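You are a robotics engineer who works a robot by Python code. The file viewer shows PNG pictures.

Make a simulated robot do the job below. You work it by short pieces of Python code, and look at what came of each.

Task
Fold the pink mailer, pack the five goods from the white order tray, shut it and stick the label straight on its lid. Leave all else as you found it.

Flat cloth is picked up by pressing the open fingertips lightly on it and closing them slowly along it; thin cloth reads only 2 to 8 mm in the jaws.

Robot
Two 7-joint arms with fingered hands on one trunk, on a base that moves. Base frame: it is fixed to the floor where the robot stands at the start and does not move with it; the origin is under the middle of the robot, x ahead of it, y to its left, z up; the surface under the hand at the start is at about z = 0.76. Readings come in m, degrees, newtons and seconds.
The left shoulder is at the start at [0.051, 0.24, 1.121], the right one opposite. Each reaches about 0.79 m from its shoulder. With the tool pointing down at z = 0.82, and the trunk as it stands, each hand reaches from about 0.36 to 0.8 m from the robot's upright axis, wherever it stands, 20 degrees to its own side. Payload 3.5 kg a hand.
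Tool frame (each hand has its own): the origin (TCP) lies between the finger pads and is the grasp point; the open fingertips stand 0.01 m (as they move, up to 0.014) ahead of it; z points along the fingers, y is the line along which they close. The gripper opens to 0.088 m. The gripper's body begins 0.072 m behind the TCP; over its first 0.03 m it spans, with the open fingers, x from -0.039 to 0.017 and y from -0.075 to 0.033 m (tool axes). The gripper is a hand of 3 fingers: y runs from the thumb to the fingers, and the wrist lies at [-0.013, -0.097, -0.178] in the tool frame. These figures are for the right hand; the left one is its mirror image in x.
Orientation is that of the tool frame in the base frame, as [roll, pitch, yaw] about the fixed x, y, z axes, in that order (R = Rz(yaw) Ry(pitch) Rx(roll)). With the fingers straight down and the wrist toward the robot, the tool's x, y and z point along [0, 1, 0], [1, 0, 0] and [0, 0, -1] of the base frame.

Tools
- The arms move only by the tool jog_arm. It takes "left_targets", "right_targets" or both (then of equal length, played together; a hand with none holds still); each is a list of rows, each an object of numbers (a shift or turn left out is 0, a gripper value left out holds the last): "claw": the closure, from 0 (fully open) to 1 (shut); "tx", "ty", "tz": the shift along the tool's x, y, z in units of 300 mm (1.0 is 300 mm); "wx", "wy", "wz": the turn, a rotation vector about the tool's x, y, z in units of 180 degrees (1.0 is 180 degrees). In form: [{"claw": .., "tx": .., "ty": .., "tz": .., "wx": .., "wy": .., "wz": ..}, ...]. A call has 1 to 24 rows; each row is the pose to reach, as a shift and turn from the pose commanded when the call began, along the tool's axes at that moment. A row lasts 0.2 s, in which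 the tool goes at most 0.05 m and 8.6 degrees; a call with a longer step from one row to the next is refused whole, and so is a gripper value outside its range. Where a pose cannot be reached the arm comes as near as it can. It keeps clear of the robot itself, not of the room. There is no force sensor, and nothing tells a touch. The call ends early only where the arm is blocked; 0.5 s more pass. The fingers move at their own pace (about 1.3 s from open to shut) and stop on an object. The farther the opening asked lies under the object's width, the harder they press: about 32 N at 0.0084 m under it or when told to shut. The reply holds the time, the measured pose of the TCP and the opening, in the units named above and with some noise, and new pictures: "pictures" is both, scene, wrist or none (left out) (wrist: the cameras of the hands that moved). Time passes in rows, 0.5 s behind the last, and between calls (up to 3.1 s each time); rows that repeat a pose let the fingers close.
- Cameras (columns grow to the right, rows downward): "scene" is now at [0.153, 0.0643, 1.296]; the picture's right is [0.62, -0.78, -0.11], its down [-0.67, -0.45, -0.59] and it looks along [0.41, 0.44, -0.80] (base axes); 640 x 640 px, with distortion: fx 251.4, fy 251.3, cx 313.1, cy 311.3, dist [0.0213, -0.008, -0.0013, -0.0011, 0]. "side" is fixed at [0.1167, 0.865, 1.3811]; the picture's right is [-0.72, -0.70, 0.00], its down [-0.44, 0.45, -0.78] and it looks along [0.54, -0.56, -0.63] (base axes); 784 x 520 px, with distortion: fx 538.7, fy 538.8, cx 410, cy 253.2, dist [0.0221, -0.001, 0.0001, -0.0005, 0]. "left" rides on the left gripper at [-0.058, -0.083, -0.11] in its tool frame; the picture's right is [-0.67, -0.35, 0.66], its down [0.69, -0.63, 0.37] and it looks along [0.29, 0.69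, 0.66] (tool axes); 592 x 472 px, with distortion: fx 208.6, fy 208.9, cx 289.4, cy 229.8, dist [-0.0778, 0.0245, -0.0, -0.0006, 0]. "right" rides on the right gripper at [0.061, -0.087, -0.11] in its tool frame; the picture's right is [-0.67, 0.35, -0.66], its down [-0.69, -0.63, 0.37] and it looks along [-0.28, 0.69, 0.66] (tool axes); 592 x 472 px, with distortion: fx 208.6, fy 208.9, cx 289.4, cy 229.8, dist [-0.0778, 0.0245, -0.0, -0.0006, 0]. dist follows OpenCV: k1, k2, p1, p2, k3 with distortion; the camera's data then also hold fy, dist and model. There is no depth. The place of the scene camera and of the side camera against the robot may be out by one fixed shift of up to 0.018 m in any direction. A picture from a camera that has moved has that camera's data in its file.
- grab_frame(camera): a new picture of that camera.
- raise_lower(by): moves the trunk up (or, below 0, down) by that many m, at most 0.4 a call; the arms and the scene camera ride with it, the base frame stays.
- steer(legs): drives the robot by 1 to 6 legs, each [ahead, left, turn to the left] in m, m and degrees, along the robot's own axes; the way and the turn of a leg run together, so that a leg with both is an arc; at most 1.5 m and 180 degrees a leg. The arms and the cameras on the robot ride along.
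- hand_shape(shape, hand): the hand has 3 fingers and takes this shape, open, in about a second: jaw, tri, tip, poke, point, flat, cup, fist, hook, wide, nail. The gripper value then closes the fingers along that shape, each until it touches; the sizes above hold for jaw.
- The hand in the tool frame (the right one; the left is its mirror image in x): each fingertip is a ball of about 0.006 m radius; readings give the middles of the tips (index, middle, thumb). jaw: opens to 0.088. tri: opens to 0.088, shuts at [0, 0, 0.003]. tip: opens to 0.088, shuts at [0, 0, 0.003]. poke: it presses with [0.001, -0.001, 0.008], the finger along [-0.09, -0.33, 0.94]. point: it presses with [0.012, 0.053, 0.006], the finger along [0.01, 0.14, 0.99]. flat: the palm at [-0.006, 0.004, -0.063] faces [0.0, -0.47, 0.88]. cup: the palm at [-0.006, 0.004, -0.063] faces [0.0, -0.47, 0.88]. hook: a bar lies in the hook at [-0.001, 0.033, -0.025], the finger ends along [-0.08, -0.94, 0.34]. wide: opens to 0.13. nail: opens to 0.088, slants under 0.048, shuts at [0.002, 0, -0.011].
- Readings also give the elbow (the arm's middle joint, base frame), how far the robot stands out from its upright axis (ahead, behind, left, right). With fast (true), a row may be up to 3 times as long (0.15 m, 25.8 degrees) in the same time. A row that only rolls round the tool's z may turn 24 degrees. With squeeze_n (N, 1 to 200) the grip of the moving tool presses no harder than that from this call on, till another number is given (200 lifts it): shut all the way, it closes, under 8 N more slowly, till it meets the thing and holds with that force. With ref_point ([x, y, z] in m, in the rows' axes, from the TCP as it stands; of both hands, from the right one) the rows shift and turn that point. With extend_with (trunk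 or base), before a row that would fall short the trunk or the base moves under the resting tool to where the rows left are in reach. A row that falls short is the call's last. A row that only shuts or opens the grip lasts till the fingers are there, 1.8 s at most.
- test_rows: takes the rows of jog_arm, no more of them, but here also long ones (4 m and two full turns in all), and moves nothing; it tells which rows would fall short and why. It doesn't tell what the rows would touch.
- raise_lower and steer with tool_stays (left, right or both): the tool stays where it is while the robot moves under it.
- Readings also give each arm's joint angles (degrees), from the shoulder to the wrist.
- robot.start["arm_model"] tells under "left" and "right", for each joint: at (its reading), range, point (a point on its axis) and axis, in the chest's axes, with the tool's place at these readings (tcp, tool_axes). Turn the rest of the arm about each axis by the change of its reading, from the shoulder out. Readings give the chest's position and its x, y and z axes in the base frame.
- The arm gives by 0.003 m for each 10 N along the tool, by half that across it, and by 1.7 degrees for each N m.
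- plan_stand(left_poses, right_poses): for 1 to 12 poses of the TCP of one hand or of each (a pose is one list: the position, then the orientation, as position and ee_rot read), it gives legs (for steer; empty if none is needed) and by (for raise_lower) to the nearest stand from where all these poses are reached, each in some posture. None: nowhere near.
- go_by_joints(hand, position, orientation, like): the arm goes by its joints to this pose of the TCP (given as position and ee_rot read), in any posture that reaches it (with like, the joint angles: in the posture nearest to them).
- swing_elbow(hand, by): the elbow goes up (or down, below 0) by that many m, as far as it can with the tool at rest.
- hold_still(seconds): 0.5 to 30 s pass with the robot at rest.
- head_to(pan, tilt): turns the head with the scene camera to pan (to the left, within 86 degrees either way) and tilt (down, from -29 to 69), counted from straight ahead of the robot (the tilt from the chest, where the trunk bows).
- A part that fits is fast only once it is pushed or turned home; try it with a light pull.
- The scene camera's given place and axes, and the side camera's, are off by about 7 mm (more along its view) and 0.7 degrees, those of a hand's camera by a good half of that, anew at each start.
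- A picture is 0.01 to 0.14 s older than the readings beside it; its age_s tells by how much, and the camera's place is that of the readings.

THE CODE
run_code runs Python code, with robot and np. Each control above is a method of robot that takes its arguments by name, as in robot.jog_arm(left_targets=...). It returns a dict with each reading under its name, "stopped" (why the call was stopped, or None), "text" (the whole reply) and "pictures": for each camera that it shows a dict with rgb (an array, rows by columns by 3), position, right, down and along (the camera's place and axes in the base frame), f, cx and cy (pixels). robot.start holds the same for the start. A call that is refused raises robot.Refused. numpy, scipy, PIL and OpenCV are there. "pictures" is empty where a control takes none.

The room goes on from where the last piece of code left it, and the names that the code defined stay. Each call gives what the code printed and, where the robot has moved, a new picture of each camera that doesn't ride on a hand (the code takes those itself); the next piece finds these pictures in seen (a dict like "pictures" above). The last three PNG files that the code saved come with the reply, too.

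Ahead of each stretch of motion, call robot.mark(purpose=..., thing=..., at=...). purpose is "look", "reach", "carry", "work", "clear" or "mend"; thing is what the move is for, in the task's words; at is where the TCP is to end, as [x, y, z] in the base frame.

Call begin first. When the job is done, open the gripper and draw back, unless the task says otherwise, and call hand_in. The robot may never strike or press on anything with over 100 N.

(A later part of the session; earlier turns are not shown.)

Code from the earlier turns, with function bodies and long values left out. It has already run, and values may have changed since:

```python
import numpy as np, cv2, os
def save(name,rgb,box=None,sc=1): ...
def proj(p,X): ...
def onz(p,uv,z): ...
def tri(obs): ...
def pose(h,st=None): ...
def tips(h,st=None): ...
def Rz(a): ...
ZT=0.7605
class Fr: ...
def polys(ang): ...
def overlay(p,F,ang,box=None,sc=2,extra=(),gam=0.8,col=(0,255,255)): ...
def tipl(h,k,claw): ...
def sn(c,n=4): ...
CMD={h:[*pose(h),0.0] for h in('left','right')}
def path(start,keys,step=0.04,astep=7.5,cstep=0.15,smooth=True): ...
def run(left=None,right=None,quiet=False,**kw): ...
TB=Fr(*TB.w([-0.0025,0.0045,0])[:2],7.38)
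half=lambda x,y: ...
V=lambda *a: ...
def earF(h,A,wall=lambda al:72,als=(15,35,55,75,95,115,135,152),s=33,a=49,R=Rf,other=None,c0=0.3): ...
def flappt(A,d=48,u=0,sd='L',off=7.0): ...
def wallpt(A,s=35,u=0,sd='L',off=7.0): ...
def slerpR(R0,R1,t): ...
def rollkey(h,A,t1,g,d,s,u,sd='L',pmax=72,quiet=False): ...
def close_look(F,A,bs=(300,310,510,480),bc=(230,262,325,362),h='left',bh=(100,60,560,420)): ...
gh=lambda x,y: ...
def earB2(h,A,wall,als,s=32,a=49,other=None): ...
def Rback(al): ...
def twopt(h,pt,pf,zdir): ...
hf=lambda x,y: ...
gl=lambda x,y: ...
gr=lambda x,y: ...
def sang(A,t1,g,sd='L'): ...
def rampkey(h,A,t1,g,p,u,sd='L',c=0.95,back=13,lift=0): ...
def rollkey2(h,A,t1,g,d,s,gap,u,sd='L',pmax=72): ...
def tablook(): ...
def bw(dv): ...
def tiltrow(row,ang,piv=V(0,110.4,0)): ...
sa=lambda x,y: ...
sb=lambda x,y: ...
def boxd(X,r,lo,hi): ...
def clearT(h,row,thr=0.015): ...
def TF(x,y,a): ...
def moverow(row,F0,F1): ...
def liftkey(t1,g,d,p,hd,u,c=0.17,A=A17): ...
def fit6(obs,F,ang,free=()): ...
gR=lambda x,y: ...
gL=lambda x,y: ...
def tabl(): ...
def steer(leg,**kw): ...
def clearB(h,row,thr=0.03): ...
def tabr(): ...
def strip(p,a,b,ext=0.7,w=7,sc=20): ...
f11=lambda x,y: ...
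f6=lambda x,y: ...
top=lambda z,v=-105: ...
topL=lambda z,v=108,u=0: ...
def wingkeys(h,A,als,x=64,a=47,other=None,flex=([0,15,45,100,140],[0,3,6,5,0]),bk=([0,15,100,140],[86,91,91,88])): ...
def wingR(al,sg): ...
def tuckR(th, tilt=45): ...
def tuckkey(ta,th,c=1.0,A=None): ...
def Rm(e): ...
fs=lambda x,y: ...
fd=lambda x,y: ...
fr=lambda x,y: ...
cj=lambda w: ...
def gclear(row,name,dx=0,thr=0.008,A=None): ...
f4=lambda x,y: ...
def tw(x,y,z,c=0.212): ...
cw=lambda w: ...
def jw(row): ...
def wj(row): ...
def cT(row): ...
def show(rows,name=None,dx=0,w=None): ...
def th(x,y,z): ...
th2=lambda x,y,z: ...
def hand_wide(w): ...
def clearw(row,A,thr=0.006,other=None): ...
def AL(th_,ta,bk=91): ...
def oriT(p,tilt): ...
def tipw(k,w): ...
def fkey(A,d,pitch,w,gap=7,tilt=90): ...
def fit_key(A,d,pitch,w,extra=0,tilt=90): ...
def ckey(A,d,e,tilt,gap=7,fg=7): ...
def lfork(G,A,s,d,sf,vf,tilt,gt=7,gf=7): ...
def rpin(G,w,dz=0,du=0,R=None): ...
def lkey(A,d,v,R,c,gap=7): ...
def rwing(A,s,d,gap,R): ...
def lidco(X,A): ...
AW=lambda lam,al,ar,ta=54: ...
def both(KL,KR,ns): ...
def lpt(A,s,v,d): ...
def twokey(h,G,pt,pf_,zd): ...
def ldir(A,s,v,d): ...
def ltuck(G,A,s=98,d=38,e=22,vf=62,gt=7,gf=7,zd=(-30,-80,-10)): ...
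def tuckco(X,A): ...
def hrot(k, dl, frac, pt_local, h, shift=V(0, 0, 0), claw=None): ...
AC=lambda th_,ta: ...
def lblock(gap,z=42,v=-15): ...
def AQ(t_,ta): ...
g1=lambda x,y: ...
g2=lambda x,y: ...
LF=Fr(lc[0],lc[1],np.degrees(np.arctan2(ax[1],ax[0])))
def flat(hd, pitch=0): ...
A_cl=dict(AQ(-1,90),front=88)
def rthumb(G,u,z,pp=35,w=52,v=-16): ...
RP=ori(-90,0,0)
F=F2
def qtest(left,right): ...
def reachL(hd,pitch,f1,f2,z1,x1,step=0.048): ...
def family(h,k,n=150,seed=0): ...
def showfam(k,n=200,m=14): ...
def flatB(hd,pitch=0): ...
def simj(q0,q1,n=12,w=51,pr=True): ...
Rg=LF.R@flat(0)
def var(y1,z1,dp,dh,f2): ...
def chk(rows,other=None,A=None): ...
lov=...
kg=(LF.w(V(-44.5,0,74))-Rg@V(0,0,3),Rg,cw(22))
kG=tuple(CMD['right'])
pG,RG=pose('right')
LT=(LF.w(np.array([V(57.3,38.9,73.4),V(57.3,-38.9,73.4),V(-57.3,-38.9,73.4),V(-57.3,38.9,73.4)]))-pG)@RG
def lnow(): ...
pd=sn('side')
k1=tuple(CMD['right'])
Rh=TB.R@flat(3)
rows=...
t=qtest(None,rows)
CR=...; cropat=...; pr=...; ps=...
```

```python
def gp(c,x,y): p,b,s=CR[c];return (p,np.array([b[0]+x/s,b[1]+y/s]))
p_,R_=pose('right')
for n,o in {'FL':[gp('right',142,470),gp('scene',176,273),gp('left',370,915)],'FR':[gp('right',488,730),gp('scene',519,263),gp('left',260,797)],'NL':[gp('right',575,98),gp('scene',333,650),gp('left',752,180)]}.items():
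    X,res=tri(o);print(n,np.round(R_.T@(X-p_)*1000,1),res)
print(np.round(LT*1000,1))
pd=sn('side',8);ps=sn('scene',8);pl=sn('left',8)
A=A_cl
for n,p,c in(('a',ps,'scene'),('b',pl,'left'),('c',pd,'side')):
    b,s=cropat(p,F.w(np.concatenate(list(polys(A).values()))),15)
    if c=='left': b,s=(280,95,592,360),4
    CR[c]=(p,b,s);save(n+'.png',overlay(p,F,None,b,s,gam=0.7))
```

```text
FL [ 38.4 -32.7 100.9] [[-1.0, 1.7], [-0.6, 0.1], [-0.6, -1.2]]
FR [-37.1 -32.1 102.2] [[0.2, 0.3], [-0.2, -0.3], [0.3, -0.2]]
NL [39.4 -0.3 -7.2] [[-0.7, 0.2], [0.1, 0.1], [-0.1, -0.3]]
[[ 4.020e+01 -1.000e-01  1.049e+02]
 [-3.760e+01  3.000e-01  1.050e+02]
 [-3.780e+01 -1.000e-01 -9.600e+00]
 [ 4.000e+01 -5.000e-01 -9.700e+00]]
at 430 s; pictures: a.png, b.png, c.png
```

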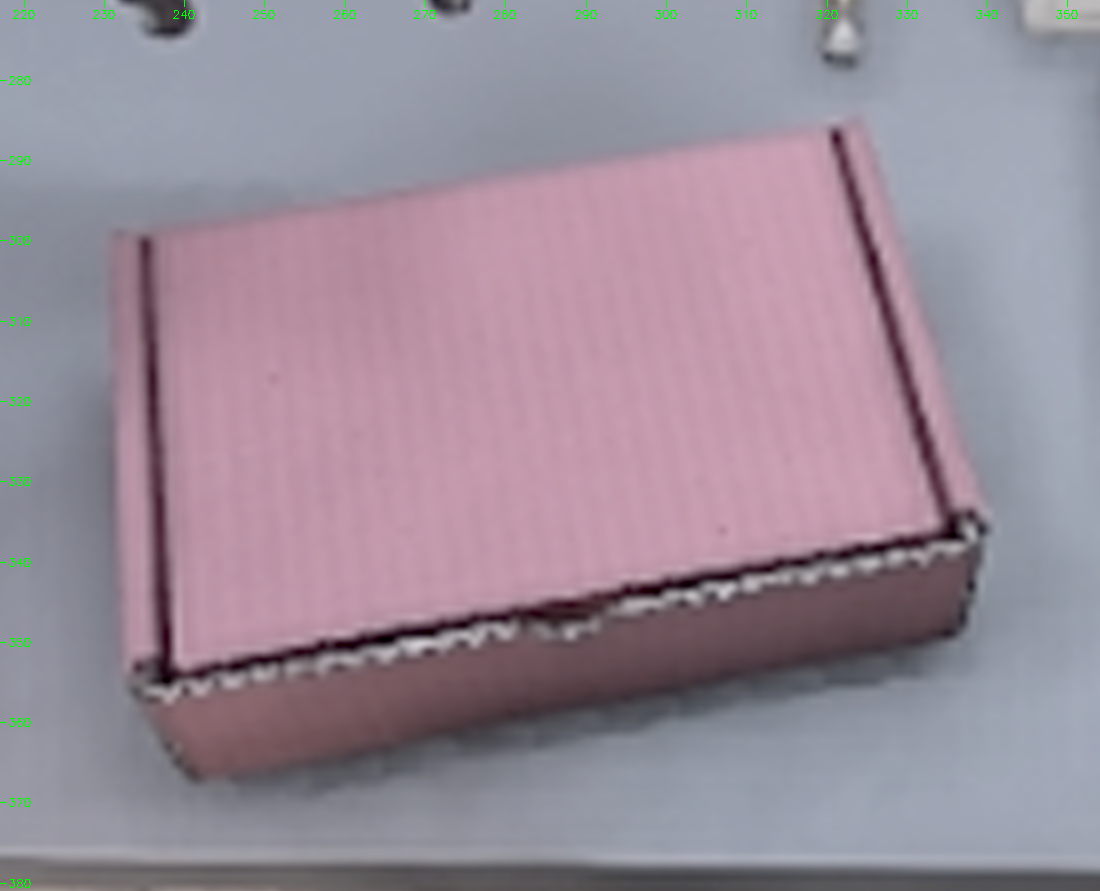

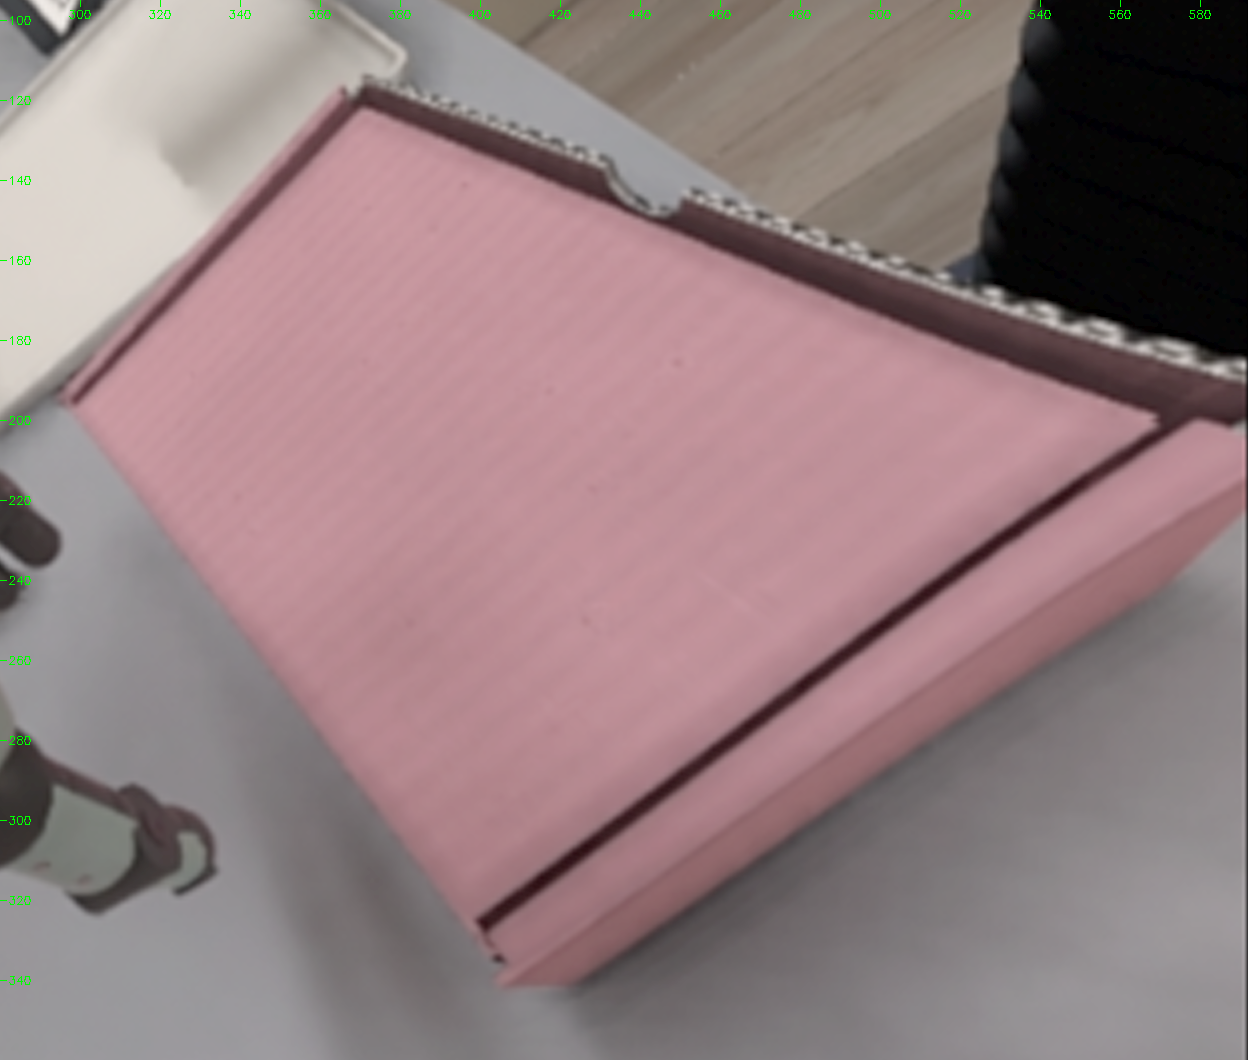

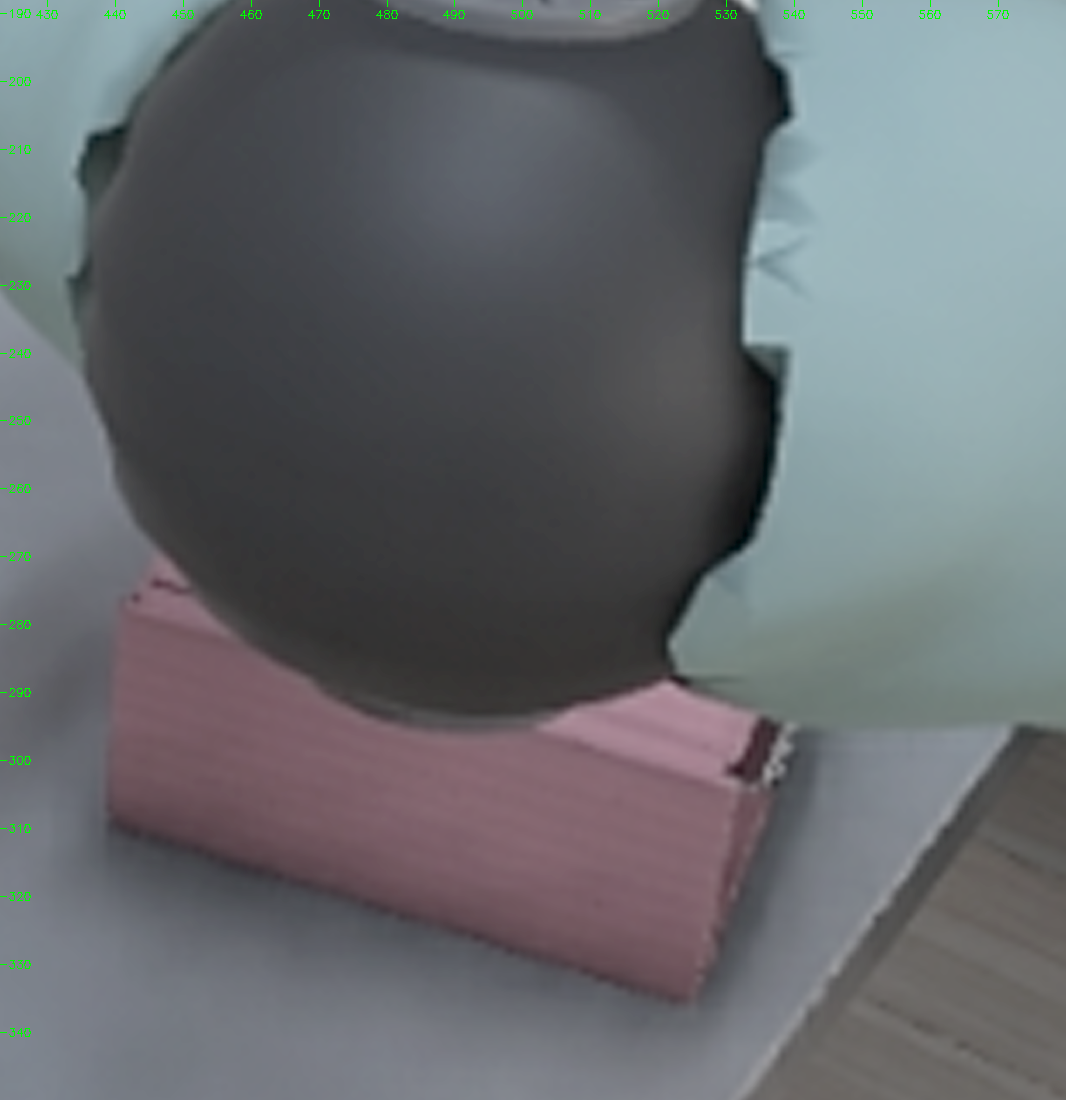

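```python
C={}
for n,o in {'BL':[gp('scene',152,238),gp('left',478,917)],'BR':[gp('scene',830,127),gp('left',76,404)],'FR':[gp('scene',943,523),gp('left',366,106)],'FL':[gp('scene',172,677),gp('left',1157,418)]}.items():
    X,res=tri(o);C[n]=X;print(n,np.round(F.l(X)*1000,1),res,np.round(F.l(onz(o[0][0],o[0][1],ZT+0.070))*1000,1))
cc=np.mean(list(C.values()),0);dv=(C['BL']+C['FL']-C['BR']-C['FR'])/2;du=(C['BL']+C['BR']-C['FL']-C['FR'])/2
a1=np.degrees(np.arctan2(dv[1],dv[0]))-90;a2=np.degrees(np.arctan2(du[1],du[0]));print(a1-TB.a,a2-TB.a,np.linalg.norm(dv),np.linalg.norm(du),np.round(TB.l(cc)*1000,1))
```

```text
BL [ 64.5 102.8  69.6] [[-0.0, 0.0], [-0.1, -0.0]] [ 64.3 102.7  70. ]
BR [ 70.3 -98.3  69.7] [[-0.1, 0.3], [-0.5, -0.0]] [ 70.8 -98.6  70. ]
FR [ -66.3 -101.1   64.8] [[-0.3, 0.5], [-0.9, 0.0]] [ -68.  -100.8   70. ]
FL [-72.3  99.9  63.6] [[0.7, -0.4], [4.2, 0.4]] [-76.1  99.8  70. ]
12.730353705884308 12.255480381875621 0.20112457841124767 0.13680323373536327 [ 116.1 -370.1   66.9]
at 430 s; pictures: none, as the robot has not moved
```

```python
LD=Fr(cc[0],cc[1],TB.a+12.5);F=Fr(*LD.w(V(-0.5,0,0))[:2],LD.a);A_cl=dict(AQ(-2,90),front=85,back=92,lid=90)
VL=-20
def rlab(u,z,al,w=0,dv=0,dy=0.3): return (LD.w(V(u,VL-1+dv,z)),LD.R@Rz(dy)@flat(0,al),cw(w))
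kh=rlab(-42,121,4)
rows=path(tuple(CMD['right']),[(kh[0]+LD.R@V(-2,-45,12),kh[1],1.0),kh+(0.02,)],step=0.036)
cP=0.55
def lpress(u,z): return (LD.w(V(u,VL,z))-LD.R@RP@tipl('left','c',cP),LD.R@RP,cP)
Lr=path(tuple(CMD['left']),[lpress(62,128)],step=0.012)
chk(rows,other=Lr[-1]);t=qtest(Lr,rows);print(t)
for k in (rlab(-42,108.7,4),rlab(-42,101,12),rlab(-42,101,12,10),rlab(-75,108,12,12)): chk([k],other=lpress(44,73))
print(qtest(Lr+[lpress(44,73)],rows+[rlab(-42,101,12)]))
if 'every' in t:
    robot.mark(purpose='carry',thing='label: over the lid',at=[float(x) for x in rlab(-42,108.7,4)[0]])
    run(left=Lr,right=rows)
    ps=sn('scene',8);pl=sn('left',8);pr=sn('right',8)
    TG=LD.w(np.array([V(57,VL+38,69.3),V(57,VL-38,69.3),V(-57,VL-38,65.2),V(-57,VL+38,65.2)]))
    for n,p,c in(('a',ps,'scene'),('b',pl,'left'),('c',pr,'right')):
        b,s=cropat(p,np.r_[TG,TG+V(0,0,55)],25);CR[c]=(p,b,s);save(n+'.png',lov(p,LD,b,s,P=TG))
```

```text
0 [  51. -596.  140.]   tab cam 63
1 [  64. -556.  139.]   tab cam 56
2 [  73. -520.  138.]   tab cam 51
3 [  80. -488.  136.]   tab cam 47
4 [  85. -460.  134.]   tab cam 45
5 [  88. -436.  132.]   tab cam 44
6 [  86. -416.  127.]   tab cam 42
7 [  80. -400.  121.]   tab cam 43
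every row is in reach
0 [  80. -400.  109.] thb/front 10  tab cam 37
0 [  80. -400.  101.] thb/front 8  tab cam 50
0 [  80. -400.  101.] thb/front 7  tab cam 50
0 [  47. -407.  108.]   tab flange 78
every row is in reach
t 433.0 rows 8
left meas-cmd mm [-0.   1.3  1.5] deg [-0.  -0.   0.3] w 0.0394 q [91, 50, -84, 88, -84, 50, 139]
right meas-cmd mm [-1.3  0.   0.4] deg [-0.1  0.2  0.1] w 0.0004 q [1, -3, -37, 98, 14, 44, -52]
at 433 s; pictures: scene, side, a.png, b.png, c.png
```

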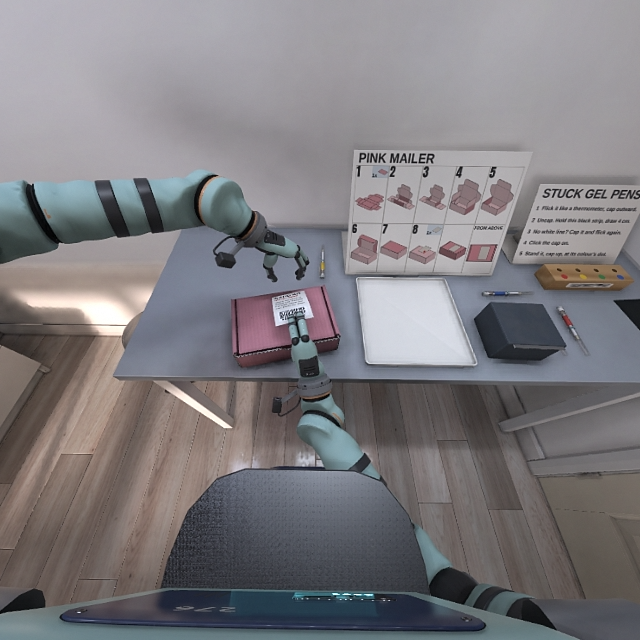

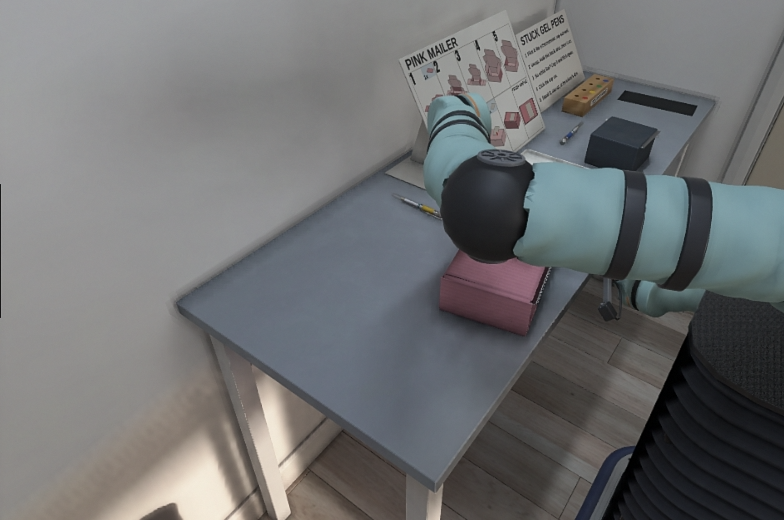

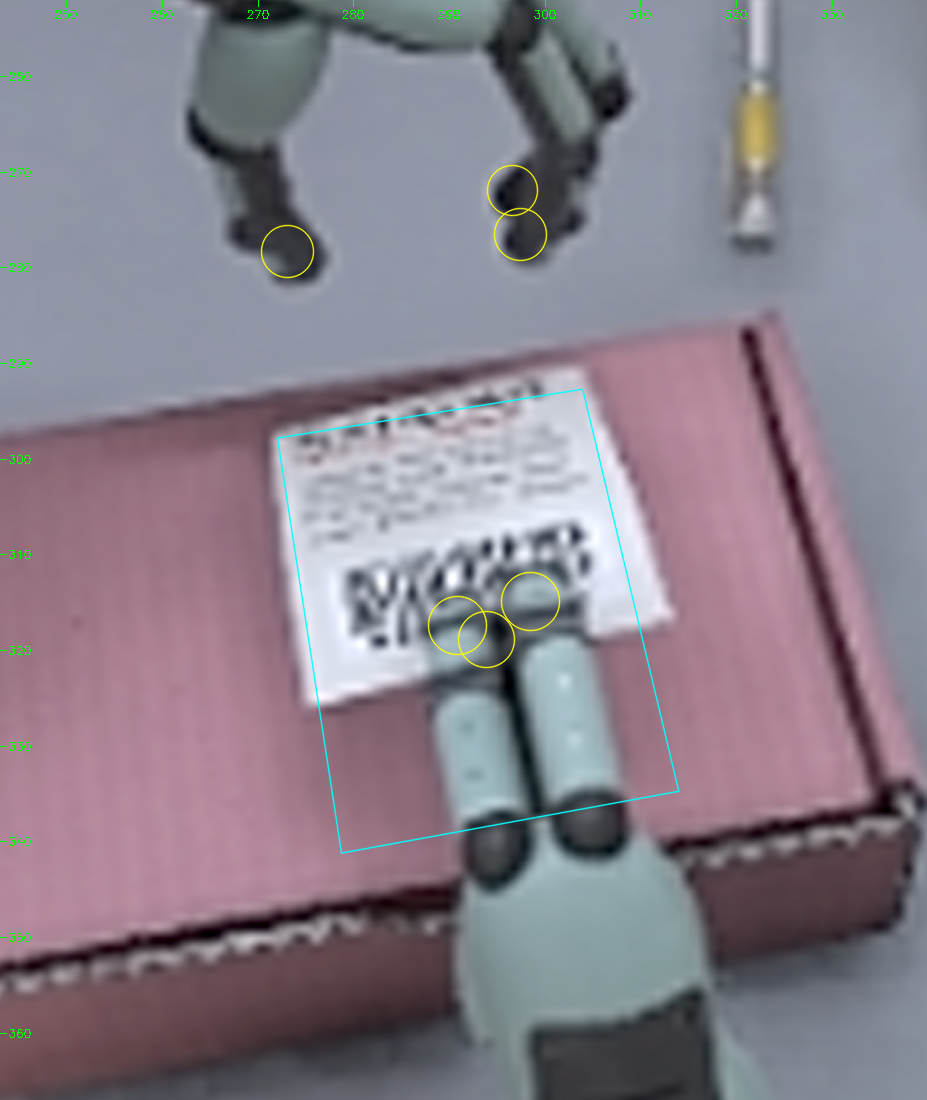

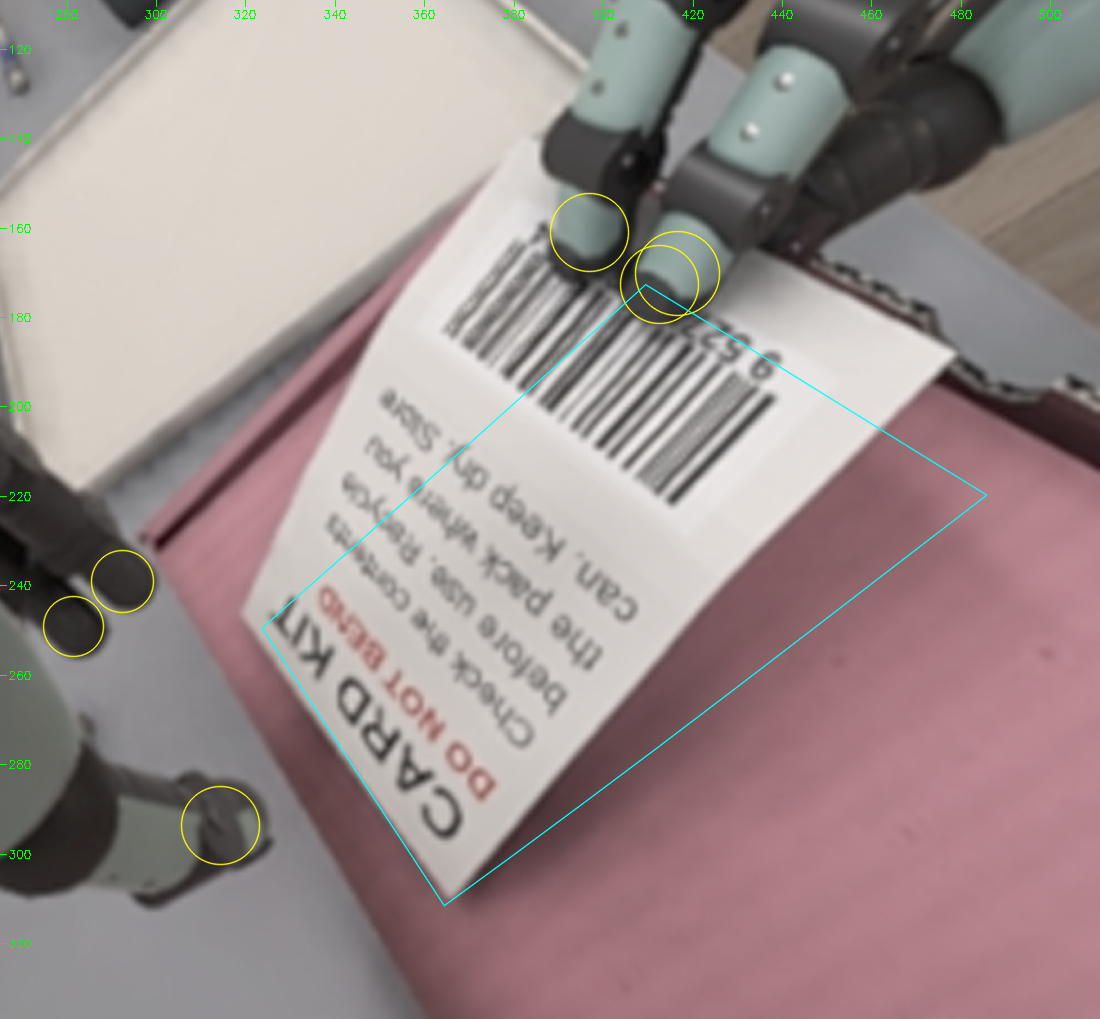

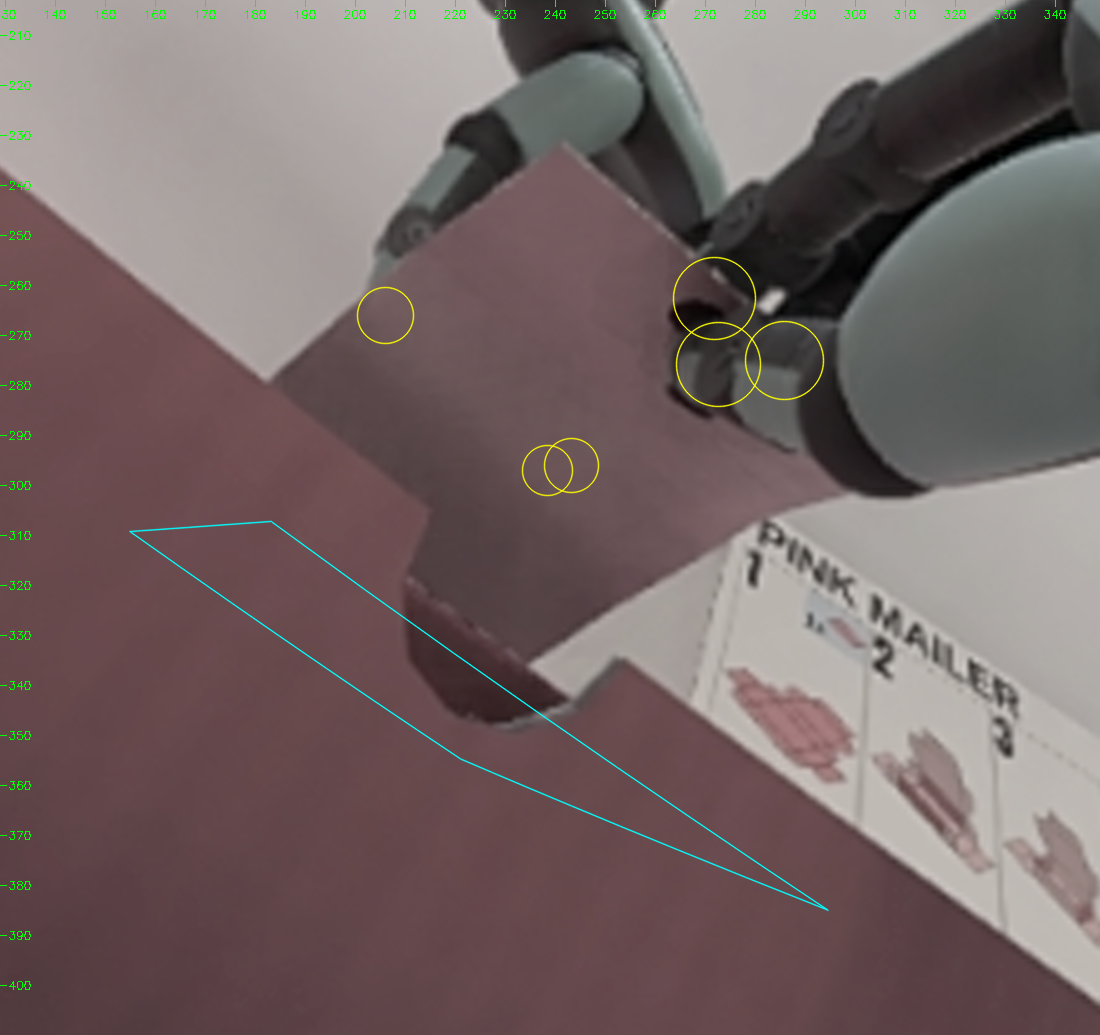

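```python
LC={}
for n,o in {'FL':[gp('scene',271,427),gp('left',450,900)],'FR':[gp('scene',584,364),gp('left',241,612)],'NL':[gp('scene',306,708),gp('left',957,354),gp('right',565,141)],'NR':[gp('scene',676,617),gp('left',528,137)]}.items():
    X,res=tri(o);LC[n]=LD.l(X)*1000;print(n,np.round(LC[n],1),res)
ang=lambda a,b:round(float(np.degrees(np.arctan2((a-b)[1],(a-b)[0]))),2)
print('far',ang(LC['FL'],LC['FR'])-90,'near',ang(LC['NL'],LC['NR'])-90,'left',ang(LC['FL'],LC['NL']),'right',ang(LC['FR'],LC['NR']))
print(np.round(LD.l(tips('right'))*1000,1),np.round(LD.l(tips('left'))*1000,1))
print('lid BR',np.round(LD.l(tri([gp('scene',742,327),gp('left',157,551)])[0])*1000,1))
```

```text
FL [53.7 19.4 77. ] [[-0.3, 0.3], [-1.1, -0.4]]
FR [ 56.4 -58.4  79.3] [[-0.0, 0.1], [-0.3, -0.0]]
NL [-52.   18.8 119.4] [[0.0, -0.0], [-0.2, -0.8], [-0.7, -0.0]]
NR [-49.1 -57.9 123.3] [[-0.3, 0.4], [-1.4, -0.1]]
far 1.9500000000000028 near 2.200000000000003 left 0.36 right -0.28
[[-41.6 -14.1 124.2]
 [-39.9 -29.8 125.7]
 [-41.4 -19.9 116.8]] [[ 57.3 -45.1 128.5]
 [ 70.9 -45.7 128.8]
 [ 61.8   7.4 129.6]]
lid BR [  70.2 -102.    67.8]
at 433 s; pictures: none, as the robot has not moved
```

```python
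def rlab(u,z,al,w=0,dv=0): return (LD.w(V(u,VL-1+dv,z)),LD.R@Rz(-1.2)@flat(0,al)@Rz(2.3),cw(w))
print((LD.R.T@rlab(0,0,4)[1]).round(3))
rows=[rlab(-41,117,4),rlab(-40.5,112.5,4),rlab(-41,107,8),rlab(-41.5,101.5,12)]
Lr=[lpress(56,120),lpress(50,112),lpress(45,103),lpress(41,94),lpress(40,84),lpress(40,76),lpress(40,71.5)]
t=qtest(Lr,rows);print(t)
if 'every' in t:
    robot.mark(purpose='work',thing='label: set its far end on the lid and press it',at=[float(x) for x in Lr[-1][0]])
    run(left=Lr,right=rows)
    print(np.round(LD.l(tips('right'))*1000,1),np.round(LD.l(tips('left'))*1000,1))
    ps=sn('scene',8);pl=sn('left',8);pr=sn('right',8)
    for n,p,c in(('a',ps,'scene'),('b',pl,'left'),('c',pr,'right')):
        b,s=cropat(p,np.r_[TG,TG+V(0,0,35)],25);CR[c]=(p,b,s);save(n+'.png',lov(p,LD,b,s,P=TG))
```

```text
[[ 0.024  0.069  0.997]
 [ 0.999 -0.042 -0.021]
 [ 0.04   0.997 -0.07 ]]
every row is in reach
t 434.7 rows 7
left meas-cmd mm [ 0.9 -0.3  6.7] deg [ 0.1 -0.3  0.1] w 0.0401 q [87, 48, -86, 91, -89, 43, 144]
right meas-cmd mm [ 0.2 -2.2  0. ] deg [ 0.1 -0.1 -0.1] w 0.0004 q [-1, -4, -38, 99, 27, 39, -61]
[[-38.3 -16.2 104.5]
 [-37.  -33.1 106.1]
 [-40.9 -22.4  96.7]] [[ 35.6 -47.   77.2]
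 [ 48.6 -46.2  78.4]
 [ 40.1   5.1  78.2]]
at 435 s; pictures: scene, side, a.png, b.png, c.png
```

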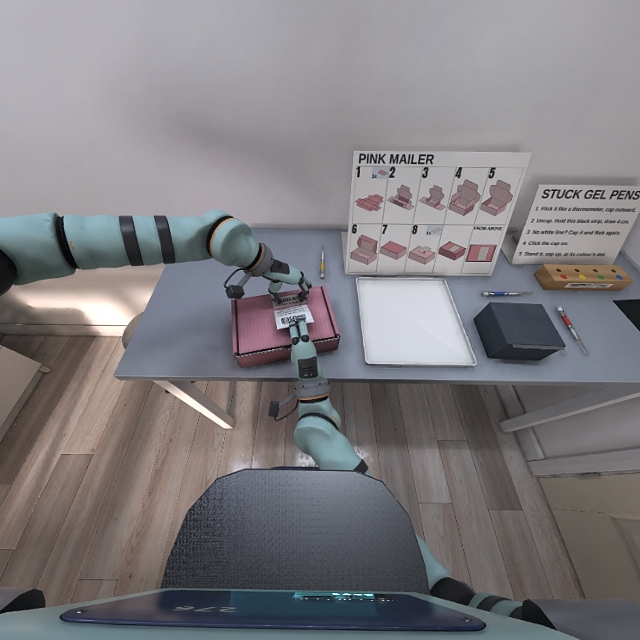

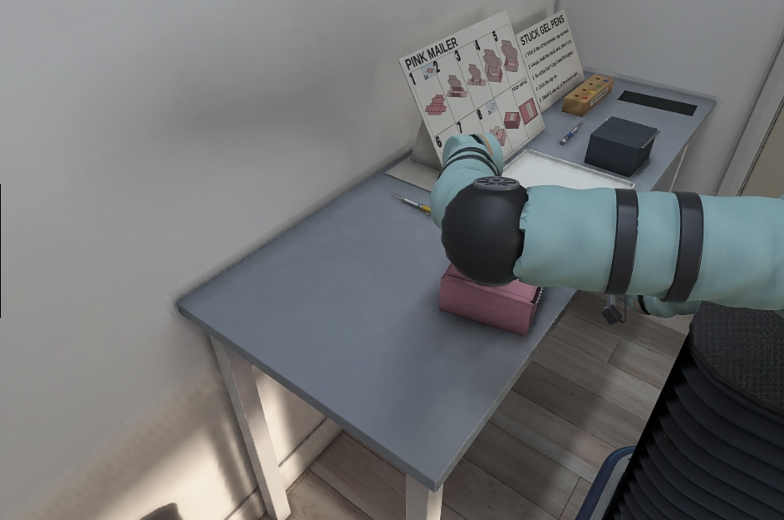

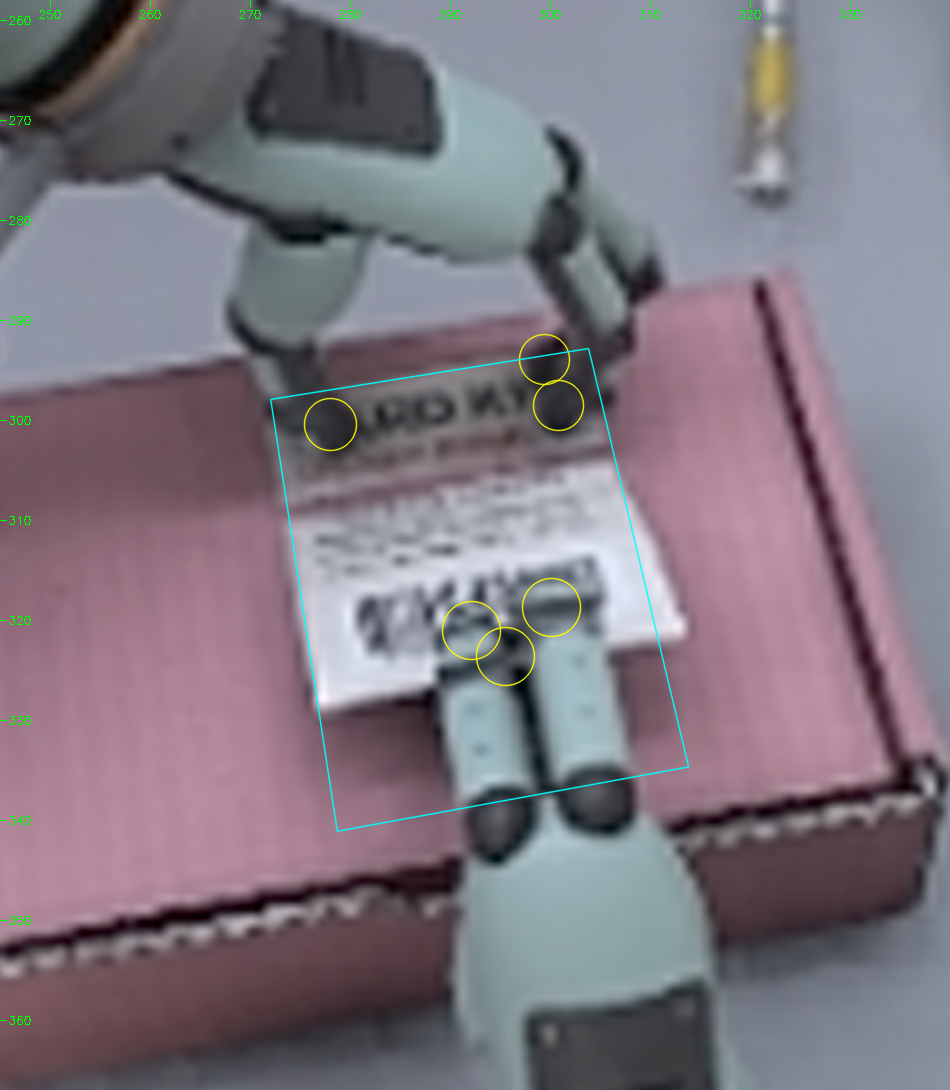

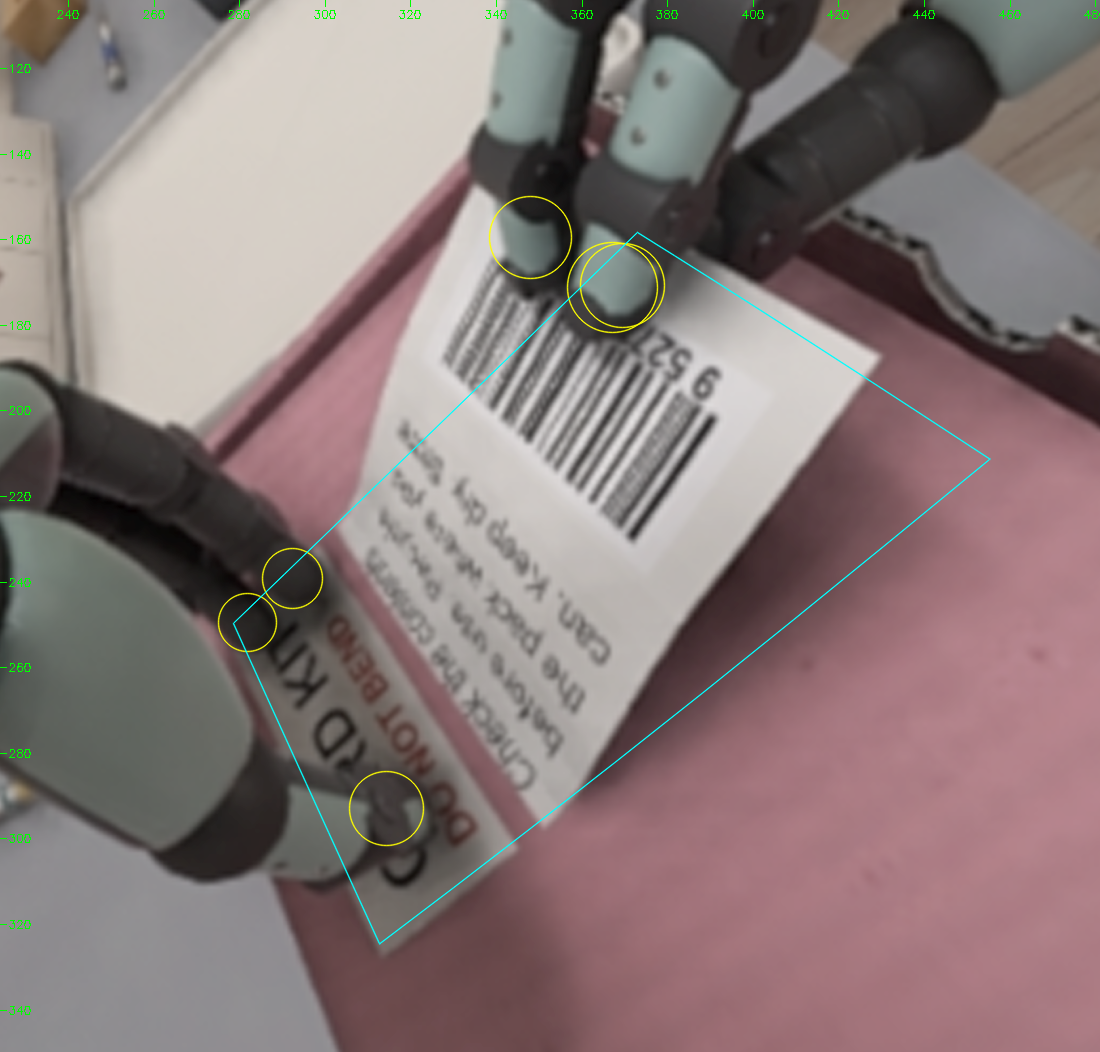

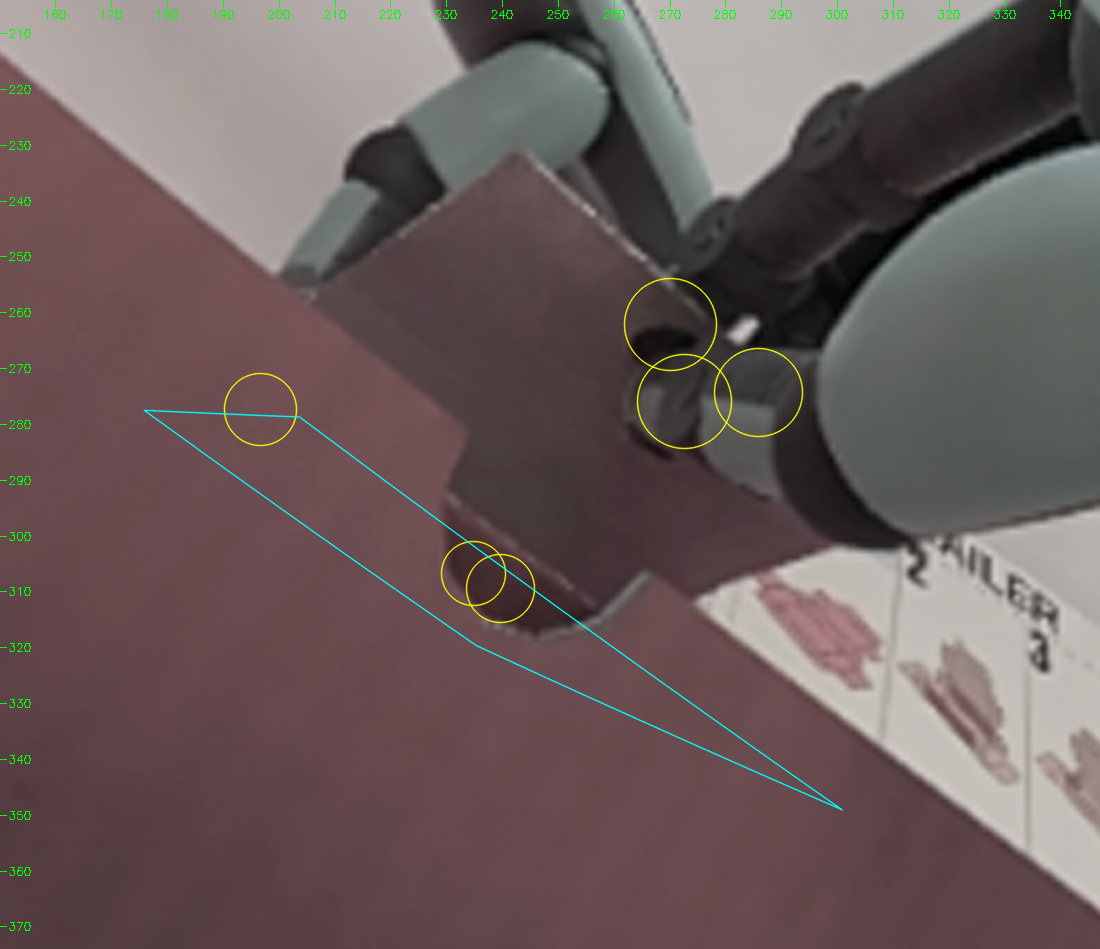

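```python
rows=[rlab(-41.5,101.5,12,9),rlab(-48,102,12,13),rlab(-62,104,12,16),rlab(-82,108,12,20)]
chk(rows);t=qtest(None,rows);print(t)
if 'every' in t:
    robot.mark(purpose='clear',thing='label: let go of its near end',at=[float(x) for x in rows[-1][0]])
    run(right=rows)
    ps=sn('scene',8);pl=sn('left',8);pr=sn('right',8)
    for n,p,c in(('a',ps,'scene'),('b',pl,'left'),('c',pr,'right')):
        b,s=cropat(p,np.r_[TG,TG+V(0,0,35)],25);CR[c]=(p,b,s);save(n+'.png',lov(p,LD,b,s,P=TG))
```

```text
0 [  80. -400.  102.] thb/front 8  tab cam 51
1 [  74. -401.  102.] thb/front 8  tab cam 56
2 [  60. -404.  104.] thb/front 11  tab flange 68
3 [  41. -408.  108.]   tab thb 82
every row is in reach
t 437.5 rows 4
left meas-cmd mm [ 0.7 -0.5  6.9] deg [-0.2 -0.3  0.2] w 0.0396 q [87, 48, -86, 91, -89, 43, 144]
right meas-cmd mm [ 0.3 -1.   1.4] deg [ 0.2 -0.1  0.1] w 0.019 q [-6, 0, -43, 106, 30, 42, -67]
at 438 s; pictures: scene, side, a.png, b.png, c.png
```

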